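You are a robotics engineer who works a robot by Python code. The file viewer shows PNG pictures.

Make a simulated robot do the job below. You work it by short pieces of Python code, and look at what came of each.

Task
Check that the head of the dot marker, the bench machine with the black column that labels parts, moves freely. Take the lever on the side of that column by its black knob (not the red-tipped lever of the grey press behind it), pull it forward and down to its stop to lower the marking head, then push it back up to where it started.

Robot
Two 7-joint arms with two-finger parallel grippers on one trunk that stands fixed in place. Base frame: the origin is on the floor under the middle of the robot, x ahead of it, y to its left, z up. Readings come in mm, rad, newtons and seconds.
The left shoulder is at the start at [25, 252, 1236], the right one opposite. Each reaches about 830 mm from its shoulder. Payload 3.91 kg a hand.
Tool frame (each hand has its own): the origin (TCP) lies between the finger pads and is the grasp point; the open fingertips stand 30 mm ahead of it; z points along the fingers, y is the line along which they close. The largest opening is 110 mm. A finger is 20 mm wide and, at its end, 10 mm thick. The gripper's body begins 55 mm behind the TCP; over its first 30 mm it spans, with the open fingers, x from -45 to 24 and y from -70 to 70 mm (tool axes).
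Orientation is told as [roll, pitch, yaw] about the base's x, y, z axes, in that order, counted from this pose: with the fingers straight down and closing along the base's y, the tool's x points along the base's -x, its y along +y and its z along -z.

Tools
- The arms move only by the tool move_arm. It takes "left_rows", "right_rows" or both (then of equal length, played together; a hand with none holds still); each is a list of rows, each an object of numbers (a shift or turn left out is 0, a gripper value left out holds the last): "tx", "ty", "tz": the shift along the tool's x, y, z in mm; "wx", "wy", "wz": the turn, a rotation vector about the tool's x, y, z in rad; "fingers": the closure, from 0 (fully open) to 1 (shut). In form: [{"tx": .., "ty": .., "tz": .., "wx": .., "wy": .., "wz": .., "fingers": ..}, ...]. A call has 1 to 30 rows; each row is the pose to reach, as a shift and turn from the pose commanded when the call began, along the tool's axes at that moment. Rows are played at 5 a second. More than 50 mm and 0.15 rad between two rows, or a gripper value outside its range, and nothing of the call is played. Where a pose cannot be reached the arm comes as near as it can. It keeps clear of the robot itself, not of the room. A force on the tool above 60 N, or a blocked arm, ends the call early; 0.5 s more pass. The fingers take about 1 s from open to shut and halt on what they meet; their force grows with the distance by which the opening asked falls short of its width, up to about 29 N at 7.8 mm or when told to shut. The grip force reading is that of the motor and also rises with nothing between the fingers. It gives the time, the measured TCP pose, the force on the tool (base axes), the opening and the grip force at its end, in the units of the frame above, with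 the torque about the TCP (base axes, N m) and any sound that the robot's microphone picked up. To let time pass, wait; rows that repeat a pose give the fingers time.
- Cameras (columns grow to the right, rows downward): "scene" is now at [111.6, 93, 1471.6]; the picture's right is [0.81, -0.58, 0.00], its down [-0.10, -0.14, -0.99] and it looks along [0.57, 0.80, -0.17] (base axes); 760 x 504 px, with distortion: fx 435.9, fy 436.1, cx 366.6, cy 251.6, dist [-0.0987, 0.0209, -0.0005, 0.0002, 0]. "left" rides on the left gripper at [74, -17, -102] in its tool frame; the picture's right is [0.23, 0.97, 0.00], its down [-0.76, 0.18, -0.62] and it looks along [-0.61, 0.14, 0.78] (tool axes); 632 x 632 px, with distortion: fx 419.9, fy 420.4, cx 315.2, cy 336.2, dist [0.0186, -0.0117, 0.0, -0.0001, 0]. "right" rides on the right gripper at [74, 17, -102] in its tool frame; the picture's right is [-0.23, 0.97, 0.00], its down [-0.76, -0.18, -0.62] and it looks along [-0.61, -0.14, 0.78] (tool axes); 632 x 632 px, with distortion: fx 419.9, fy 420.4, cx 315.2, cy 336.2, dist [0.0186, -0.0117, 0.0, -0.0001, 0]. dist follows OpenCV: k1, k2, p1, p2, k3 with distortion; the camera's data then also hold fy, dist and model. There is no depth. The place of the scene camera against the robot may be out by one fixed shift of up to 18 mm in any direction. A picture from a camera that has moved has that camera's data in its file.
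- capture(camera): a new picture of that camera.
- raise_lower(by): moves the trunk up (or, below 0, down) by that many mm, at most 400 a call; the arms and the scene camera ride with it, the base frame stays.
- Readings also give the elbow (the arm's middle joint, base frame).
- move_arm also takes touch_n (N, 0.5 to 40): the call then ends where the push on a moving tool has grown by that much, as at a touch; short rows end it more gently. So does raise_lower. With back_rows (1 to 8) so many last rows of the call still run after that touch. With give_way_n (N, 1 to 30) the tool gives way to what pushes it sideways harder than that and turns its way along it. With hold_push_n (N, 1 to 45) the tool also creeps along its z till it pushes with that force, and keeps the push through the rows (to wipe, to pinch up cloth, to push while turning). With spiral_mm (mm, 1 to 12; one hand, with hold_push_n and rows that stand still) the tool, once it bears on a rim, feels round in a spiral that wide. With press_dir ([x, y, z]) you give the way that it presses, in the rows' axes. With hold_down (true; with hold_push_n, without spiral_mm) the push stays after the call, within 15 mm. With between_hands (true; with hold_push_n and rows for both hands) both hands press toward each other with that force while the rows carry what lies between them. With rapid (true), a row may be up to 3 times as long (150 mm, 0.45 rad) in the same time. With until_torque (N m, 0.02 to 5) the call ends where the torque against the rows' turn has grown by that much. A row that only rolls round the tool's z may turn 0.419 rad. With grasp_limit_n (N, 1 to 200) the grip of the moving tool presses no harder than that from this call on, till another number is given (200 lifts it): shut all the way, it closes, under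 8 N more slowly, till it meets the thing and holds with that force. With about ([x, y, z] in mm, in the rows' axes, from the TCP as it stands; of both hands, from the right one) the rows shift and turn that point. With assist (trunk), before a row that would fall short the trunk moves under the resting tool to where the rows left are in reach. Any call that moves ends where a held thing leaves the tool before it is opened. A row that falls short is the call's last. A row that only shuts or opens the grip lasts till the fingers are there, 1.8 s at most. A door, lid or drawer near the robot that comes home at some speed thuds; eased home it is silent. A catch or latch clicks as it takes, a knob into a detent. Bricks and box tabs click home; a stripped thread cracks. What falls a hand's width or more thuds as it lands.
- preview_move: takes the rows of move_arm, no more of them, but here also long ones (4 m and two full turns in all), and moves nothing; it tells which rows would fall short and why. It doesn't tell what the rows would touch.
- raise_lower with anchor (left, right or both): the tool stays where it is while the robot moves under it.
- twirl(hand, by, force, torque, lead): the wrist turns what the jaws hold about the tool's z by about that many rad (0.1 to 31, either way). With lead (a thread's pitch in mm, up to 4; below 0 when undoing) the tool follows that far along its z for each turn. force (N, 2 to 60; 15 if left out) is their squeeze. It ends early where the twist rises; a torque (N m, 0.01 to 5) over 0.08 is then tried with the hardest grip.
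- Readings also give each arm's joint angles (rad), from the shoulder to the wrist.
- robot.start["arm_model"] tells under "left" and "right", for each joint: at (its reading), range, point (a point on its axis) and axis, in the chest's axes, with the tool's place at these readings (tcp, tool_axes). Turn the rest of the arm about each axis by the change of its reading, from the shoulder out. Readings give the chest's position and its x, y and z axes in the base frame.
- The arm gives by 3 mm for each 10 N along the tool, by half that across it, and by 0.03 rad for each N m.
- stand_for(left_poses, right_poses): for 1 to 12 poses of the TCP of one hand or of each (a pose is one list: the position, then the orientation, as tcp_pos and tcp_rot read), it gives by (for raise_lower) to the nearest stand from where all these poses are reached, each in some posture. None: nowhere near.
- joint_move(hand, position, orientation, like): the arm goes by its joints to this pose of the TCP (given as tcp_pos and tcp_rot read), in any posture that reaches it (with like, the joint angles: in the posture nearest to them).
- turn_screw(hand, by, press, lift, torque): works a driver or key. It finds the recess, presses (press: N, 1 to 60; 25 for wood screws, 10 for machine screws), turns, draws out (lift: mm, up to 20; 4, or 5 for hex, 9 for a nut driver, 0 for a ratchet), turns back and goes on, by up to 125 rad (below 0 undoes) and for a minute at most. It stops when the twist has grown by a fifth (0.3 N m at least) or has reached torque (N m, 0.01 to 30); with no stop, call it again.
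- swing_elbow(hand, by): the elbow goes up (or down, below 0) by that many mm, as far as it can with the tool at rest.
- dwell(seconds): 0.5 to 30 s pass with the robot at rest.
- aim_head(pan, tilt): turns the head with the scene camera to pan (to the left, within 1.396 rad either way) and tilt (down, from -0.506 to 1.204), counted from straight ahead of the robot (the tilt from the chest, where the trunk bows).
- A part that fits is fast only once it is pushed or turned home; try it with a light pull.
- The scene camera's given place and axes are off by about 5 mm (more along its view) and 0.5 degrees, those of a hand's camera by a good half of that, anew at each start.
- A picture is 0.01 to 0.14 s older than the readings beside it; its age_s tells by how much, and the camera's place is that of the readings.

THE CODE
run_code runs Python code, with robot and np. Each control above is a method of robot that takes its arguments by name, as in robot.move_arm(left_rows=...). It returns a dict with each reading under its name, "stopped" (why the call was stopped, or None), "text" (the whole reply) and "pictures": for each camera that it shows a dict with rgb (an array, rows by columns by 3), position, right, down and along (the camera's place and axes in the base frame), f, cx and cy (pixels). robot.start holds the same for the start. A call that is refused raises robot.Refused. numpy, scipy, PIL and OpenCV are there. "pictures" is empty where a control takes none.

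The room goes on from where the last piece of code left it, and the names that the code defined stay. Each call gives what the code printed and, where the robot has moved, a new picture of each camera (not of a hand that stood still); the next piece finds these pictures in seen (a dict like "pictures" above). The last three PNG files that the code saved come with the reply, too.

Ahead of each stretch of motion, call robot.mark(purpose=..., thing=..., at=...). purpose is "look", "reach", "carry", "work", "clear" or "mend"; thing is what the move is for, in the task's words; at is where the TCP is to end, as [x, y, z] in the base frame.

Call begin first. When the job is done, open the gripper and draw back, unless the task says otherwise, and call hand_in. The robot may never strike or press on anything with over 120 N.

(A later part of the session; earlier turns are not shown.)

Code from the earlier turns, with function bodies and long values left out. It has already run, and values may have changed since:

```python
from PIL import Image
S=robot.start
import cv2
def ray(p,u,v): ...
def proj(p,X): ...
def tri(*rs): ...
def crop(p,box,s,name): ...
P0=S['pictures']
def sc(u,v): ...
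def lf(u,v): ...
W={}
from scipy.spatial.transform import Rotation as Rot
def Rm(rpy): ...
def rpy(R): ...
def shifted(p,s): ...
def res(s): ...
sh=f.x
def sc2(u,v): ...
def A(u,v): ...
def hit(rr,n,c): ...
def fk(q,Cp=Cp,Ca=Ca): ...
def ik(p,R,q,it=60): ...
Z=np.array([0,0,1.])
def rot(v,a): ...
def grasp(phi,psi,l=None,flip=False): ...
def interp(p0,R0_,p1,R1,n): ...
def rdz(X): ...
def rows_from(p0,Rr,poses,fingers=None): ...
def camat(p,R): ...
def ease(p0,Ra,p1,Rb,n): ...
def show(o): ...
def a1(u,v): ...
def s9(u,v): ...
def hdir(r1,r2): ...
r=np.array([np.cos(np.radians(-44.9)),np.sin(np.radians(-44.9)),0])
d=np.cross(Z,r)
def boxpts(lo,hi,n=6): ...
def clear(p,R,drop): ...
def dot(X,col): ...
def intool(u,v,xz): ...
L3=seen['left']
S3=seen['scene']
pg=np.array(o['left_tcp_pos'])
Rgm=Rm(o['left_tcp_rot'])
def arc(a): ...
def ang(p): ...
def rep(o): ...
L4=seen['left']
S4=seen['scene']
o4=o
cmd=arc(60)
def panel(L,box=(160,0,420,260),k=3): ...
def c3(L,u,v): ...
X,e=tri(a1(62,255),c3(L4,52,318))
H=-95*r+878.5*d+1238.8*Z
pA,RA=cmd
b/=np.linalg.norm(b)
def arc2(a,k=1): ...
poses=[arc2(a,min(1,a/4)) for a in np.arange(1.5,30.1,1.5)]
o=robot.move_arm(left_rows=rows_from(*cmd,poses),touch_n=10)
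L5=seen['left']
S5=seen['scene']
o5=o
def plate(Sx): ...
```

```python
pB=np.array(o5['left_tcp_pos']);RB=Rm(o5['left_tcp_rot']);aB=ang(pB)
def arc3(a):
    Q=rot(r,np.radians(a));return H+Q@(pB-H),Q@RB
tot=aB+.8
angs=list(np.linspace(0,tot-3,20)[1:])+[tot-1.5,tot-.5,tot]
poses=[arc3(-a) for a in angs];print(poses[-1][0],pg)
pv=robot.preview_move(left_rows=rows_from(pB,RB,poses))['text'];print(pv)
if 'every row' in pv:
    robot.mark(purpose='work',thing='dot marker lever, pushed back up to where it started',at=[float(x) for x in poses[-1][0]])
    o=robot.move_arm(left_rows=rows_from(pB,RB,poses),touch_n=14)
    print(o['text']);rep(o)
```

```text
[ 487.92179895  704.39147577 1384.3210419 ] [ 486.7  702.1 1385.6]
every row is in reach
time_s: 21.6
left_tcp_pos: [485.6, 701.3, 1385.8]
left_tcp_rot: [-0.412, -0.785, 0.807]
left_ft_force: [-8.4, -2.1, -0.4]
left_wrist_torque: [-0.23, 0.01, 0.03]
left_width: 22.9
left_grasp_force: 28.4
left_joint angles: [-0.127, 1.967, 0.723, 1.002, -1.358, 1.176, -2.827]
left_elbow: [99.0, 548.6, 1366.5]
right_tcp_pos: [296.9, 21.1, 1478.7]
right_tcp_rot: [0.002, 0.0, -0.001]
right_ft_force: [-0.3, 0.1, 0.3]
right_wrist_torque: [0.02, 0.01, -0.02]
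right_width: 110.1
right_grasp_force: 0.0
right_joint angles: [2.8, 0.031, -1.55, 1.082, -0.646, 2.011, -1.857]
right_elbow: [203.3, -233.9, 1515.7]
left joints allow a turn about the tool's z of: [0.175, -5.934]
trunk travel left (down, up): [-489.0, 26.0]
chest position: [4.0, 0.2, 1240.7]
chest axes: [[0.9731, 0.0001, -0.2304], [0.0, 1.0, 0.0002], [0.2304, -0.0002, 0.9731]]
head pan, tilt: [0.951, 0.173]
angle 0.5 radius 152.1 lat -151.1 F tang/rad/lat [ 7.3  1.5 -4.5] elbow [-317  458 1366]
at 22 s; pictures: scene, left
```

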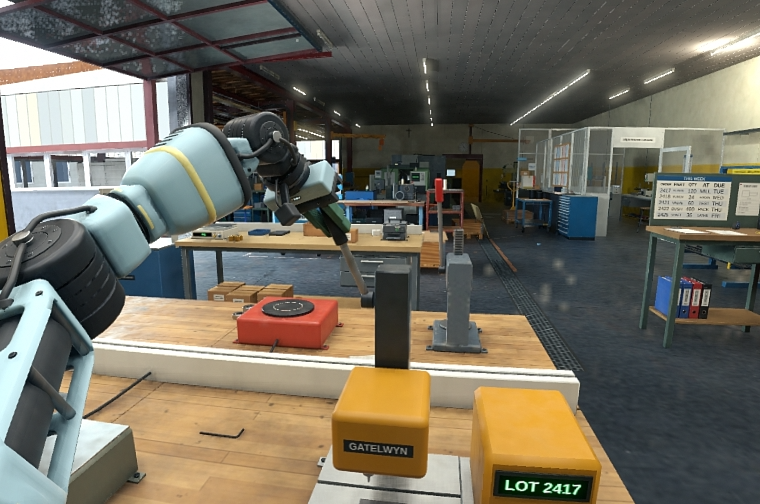

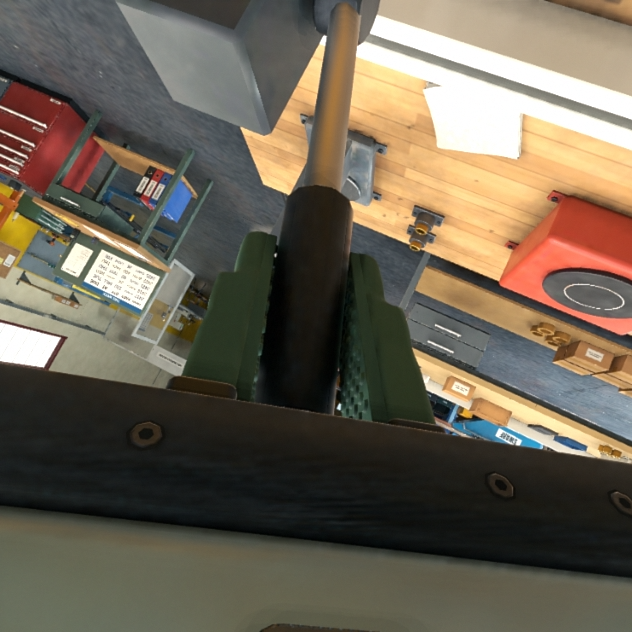

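```python
S6=seen['scene'];o6=o
print(plate(P0['scene']),plate(S6))
Image.fromarray(np.hstack([P0['scene']['rgb'][180:504,290:450],S6['rgb'][180:504,290:450]])).resize((1120,1134),Image.BICUBIC).save('b.png')
```

```text
(1.0, (378.0, 448.0), np.float64(1095.2)) (0.97, (378.25, 448.25), np.float64(1094.7))
at 22 s; pictures: b.png
```

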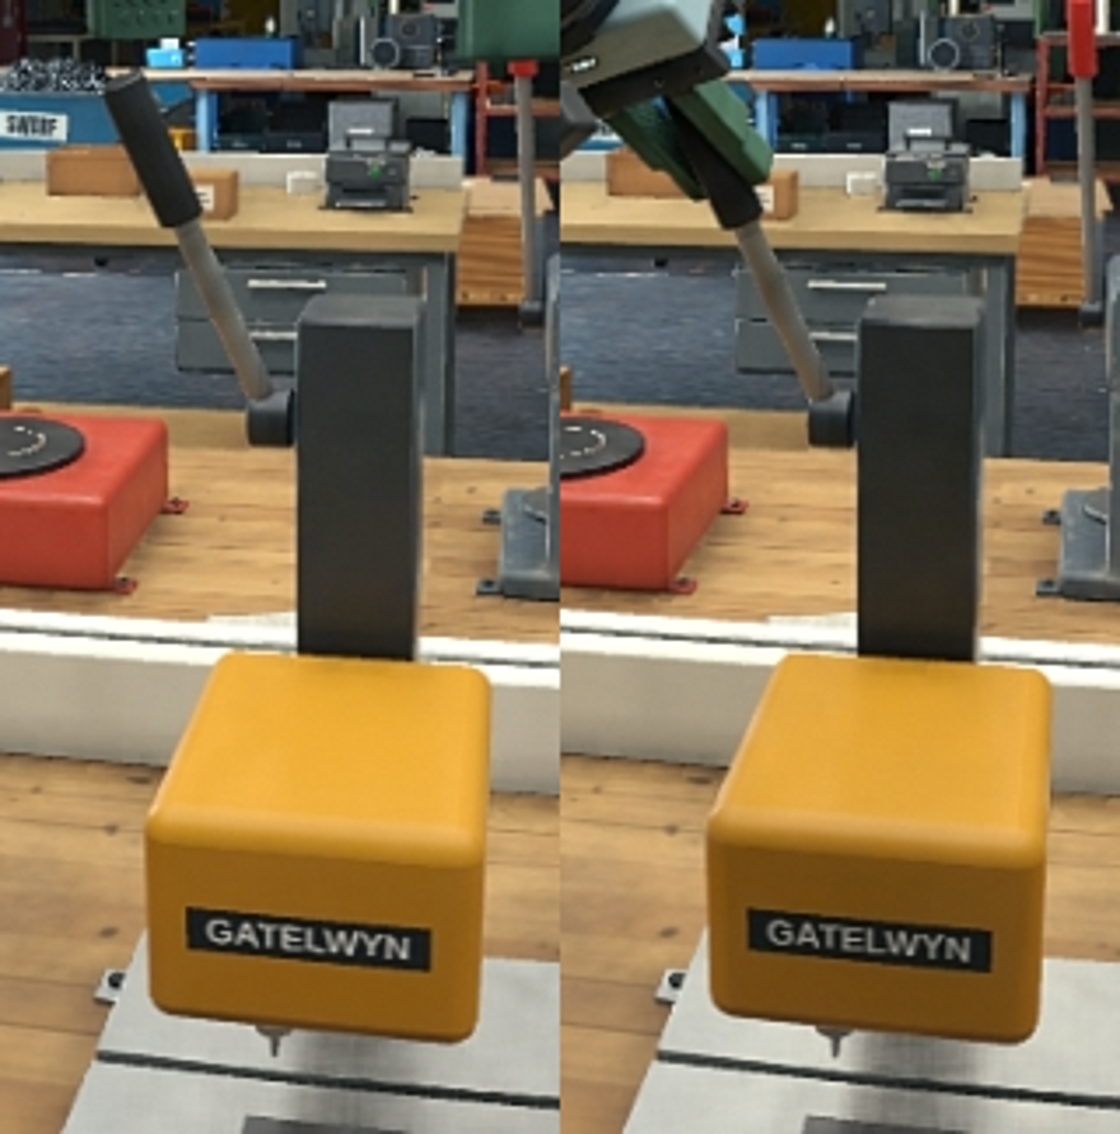

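```python
pC,RC=poses[-1]
back=[0,0,8,28,58,92,122,143,150];fing=[.62,.42,.22,.05,0,0,0,0,0]
ps=[(pC-b_*RC[:,2]-d*40*(b_/150)**2,RC) for b_ in back]
rows=rows_from(pC,RC,ps,fingers=fing)
pv=robot.preview_move(left_rows=rows)['text'];print(pv)
if 'every row' in pv:
    robot.mark(purpose='clear',thing='black knob of the dot marker lever',at=[float(x) for x in ps[-1][0]])
    o=robot.move_arm(left_rows=rows);show(o)
    Sx=robot.capture(camera='scene')['pictures']['scene'];print(plate(Sx))
    Image.fromarray(np.hstack([P0['scene']['rgb'][170:504,290:470],Sx['rgb'][170:504,290:470]])).resize((1260,1169),Image.BICUBIC).save('b.png')
```

```text
every row is in reach
{'stopped': None, 'time_s': 25.0, 'left_tcp_pos': [350.9, 643.3, 1481.6], 'left_tcp_rot': [-0.404, -0.788, 0.805], 'left_ft_force': [-0.3, -0.8, -0.6], 'left_wrist_torque': [0.01, 0.0, -0.03], 'left_width': 110.2, 'left_grasp_force': 0.2, 'left_joint angles': [0.4, 1.89, 0.7, 1.309, -1.531, 1.614, -2.656], 'left_elbow': [26.0, 560.7, 1360.5], "left joints allow a turn about the tool's z of": [0.349, -5.585], 'chest position': [4.8, -0.4, 1240.7]}
(0.97, (377.75, 448.25), np.float64(1094.6))
at 25 s; pictures: scene, left, b.png
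```

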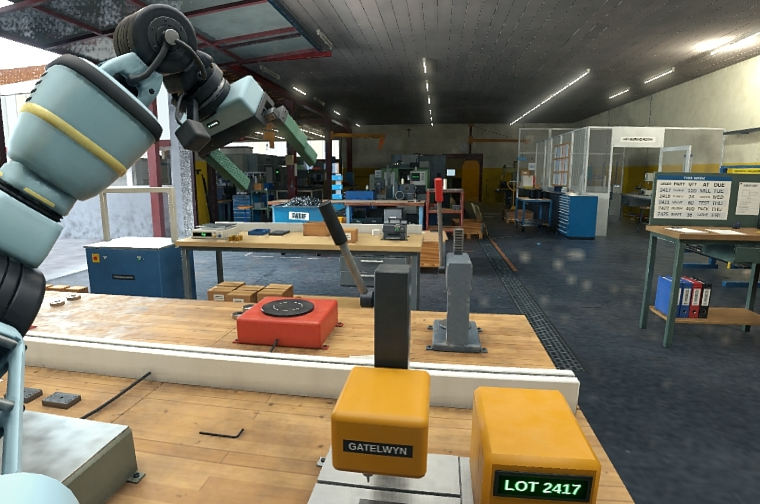

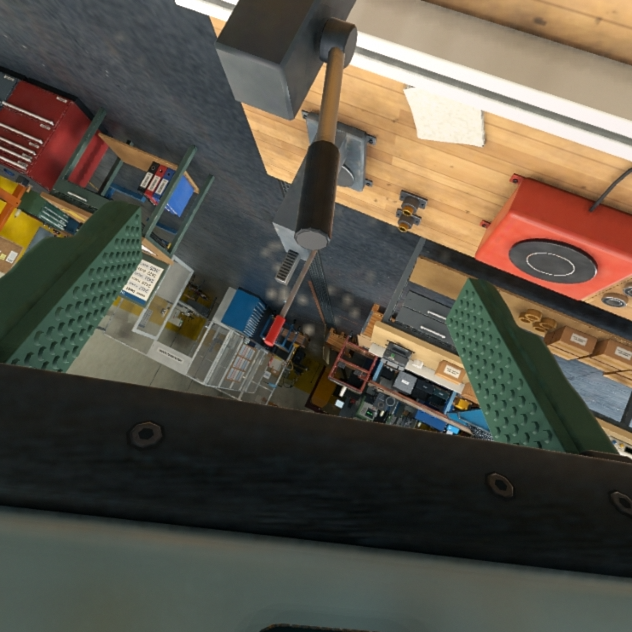

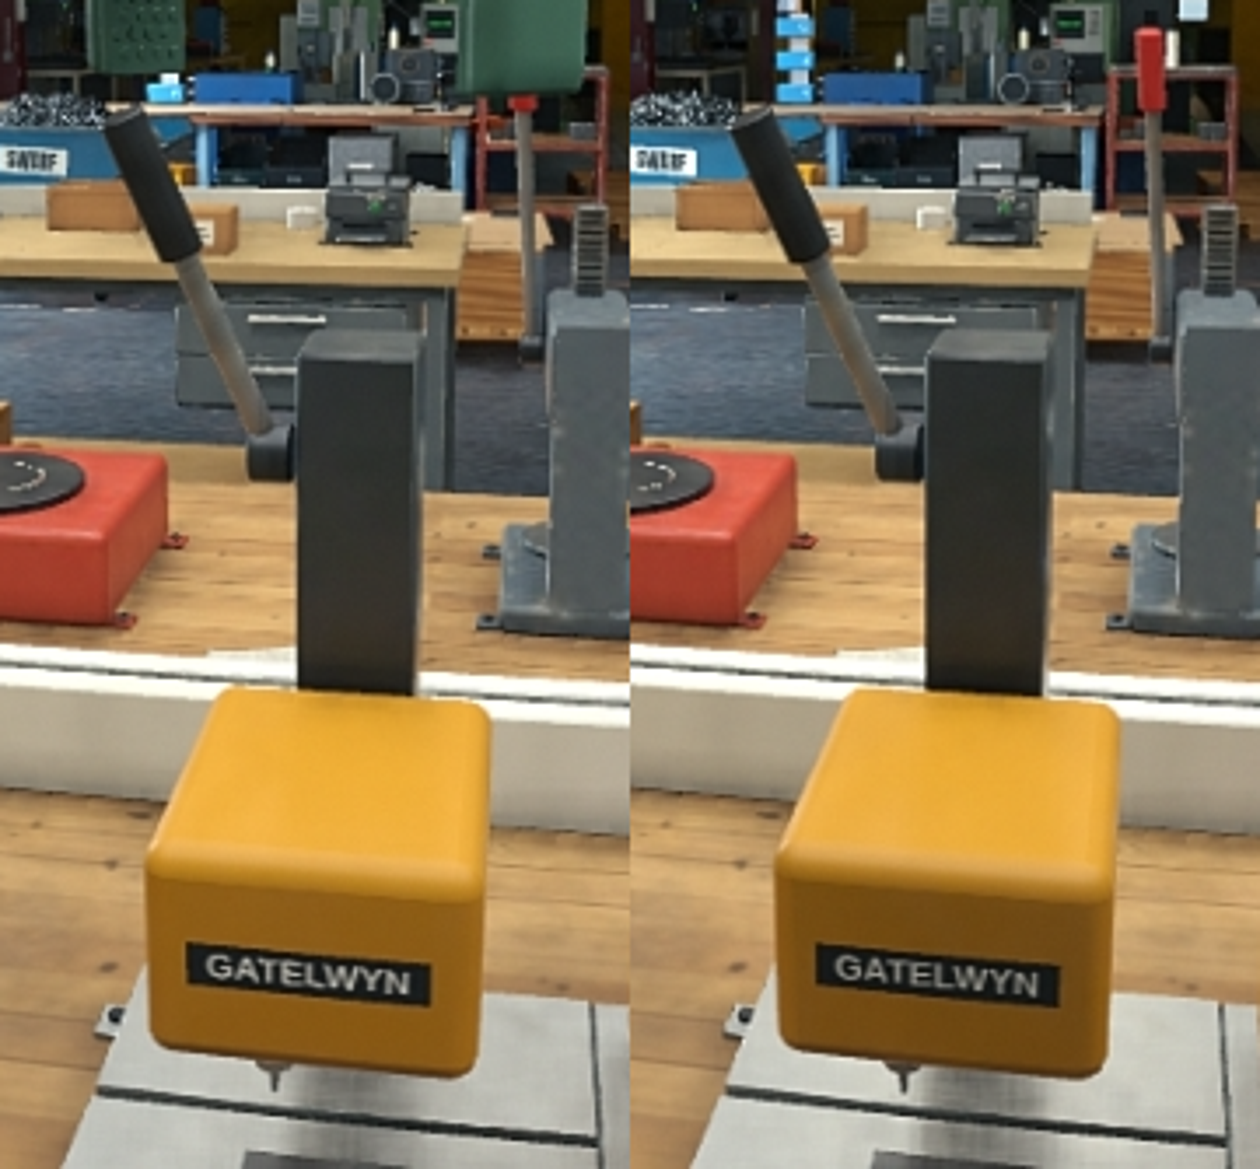

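Request:
hand_in()

```text
Handed in.
```

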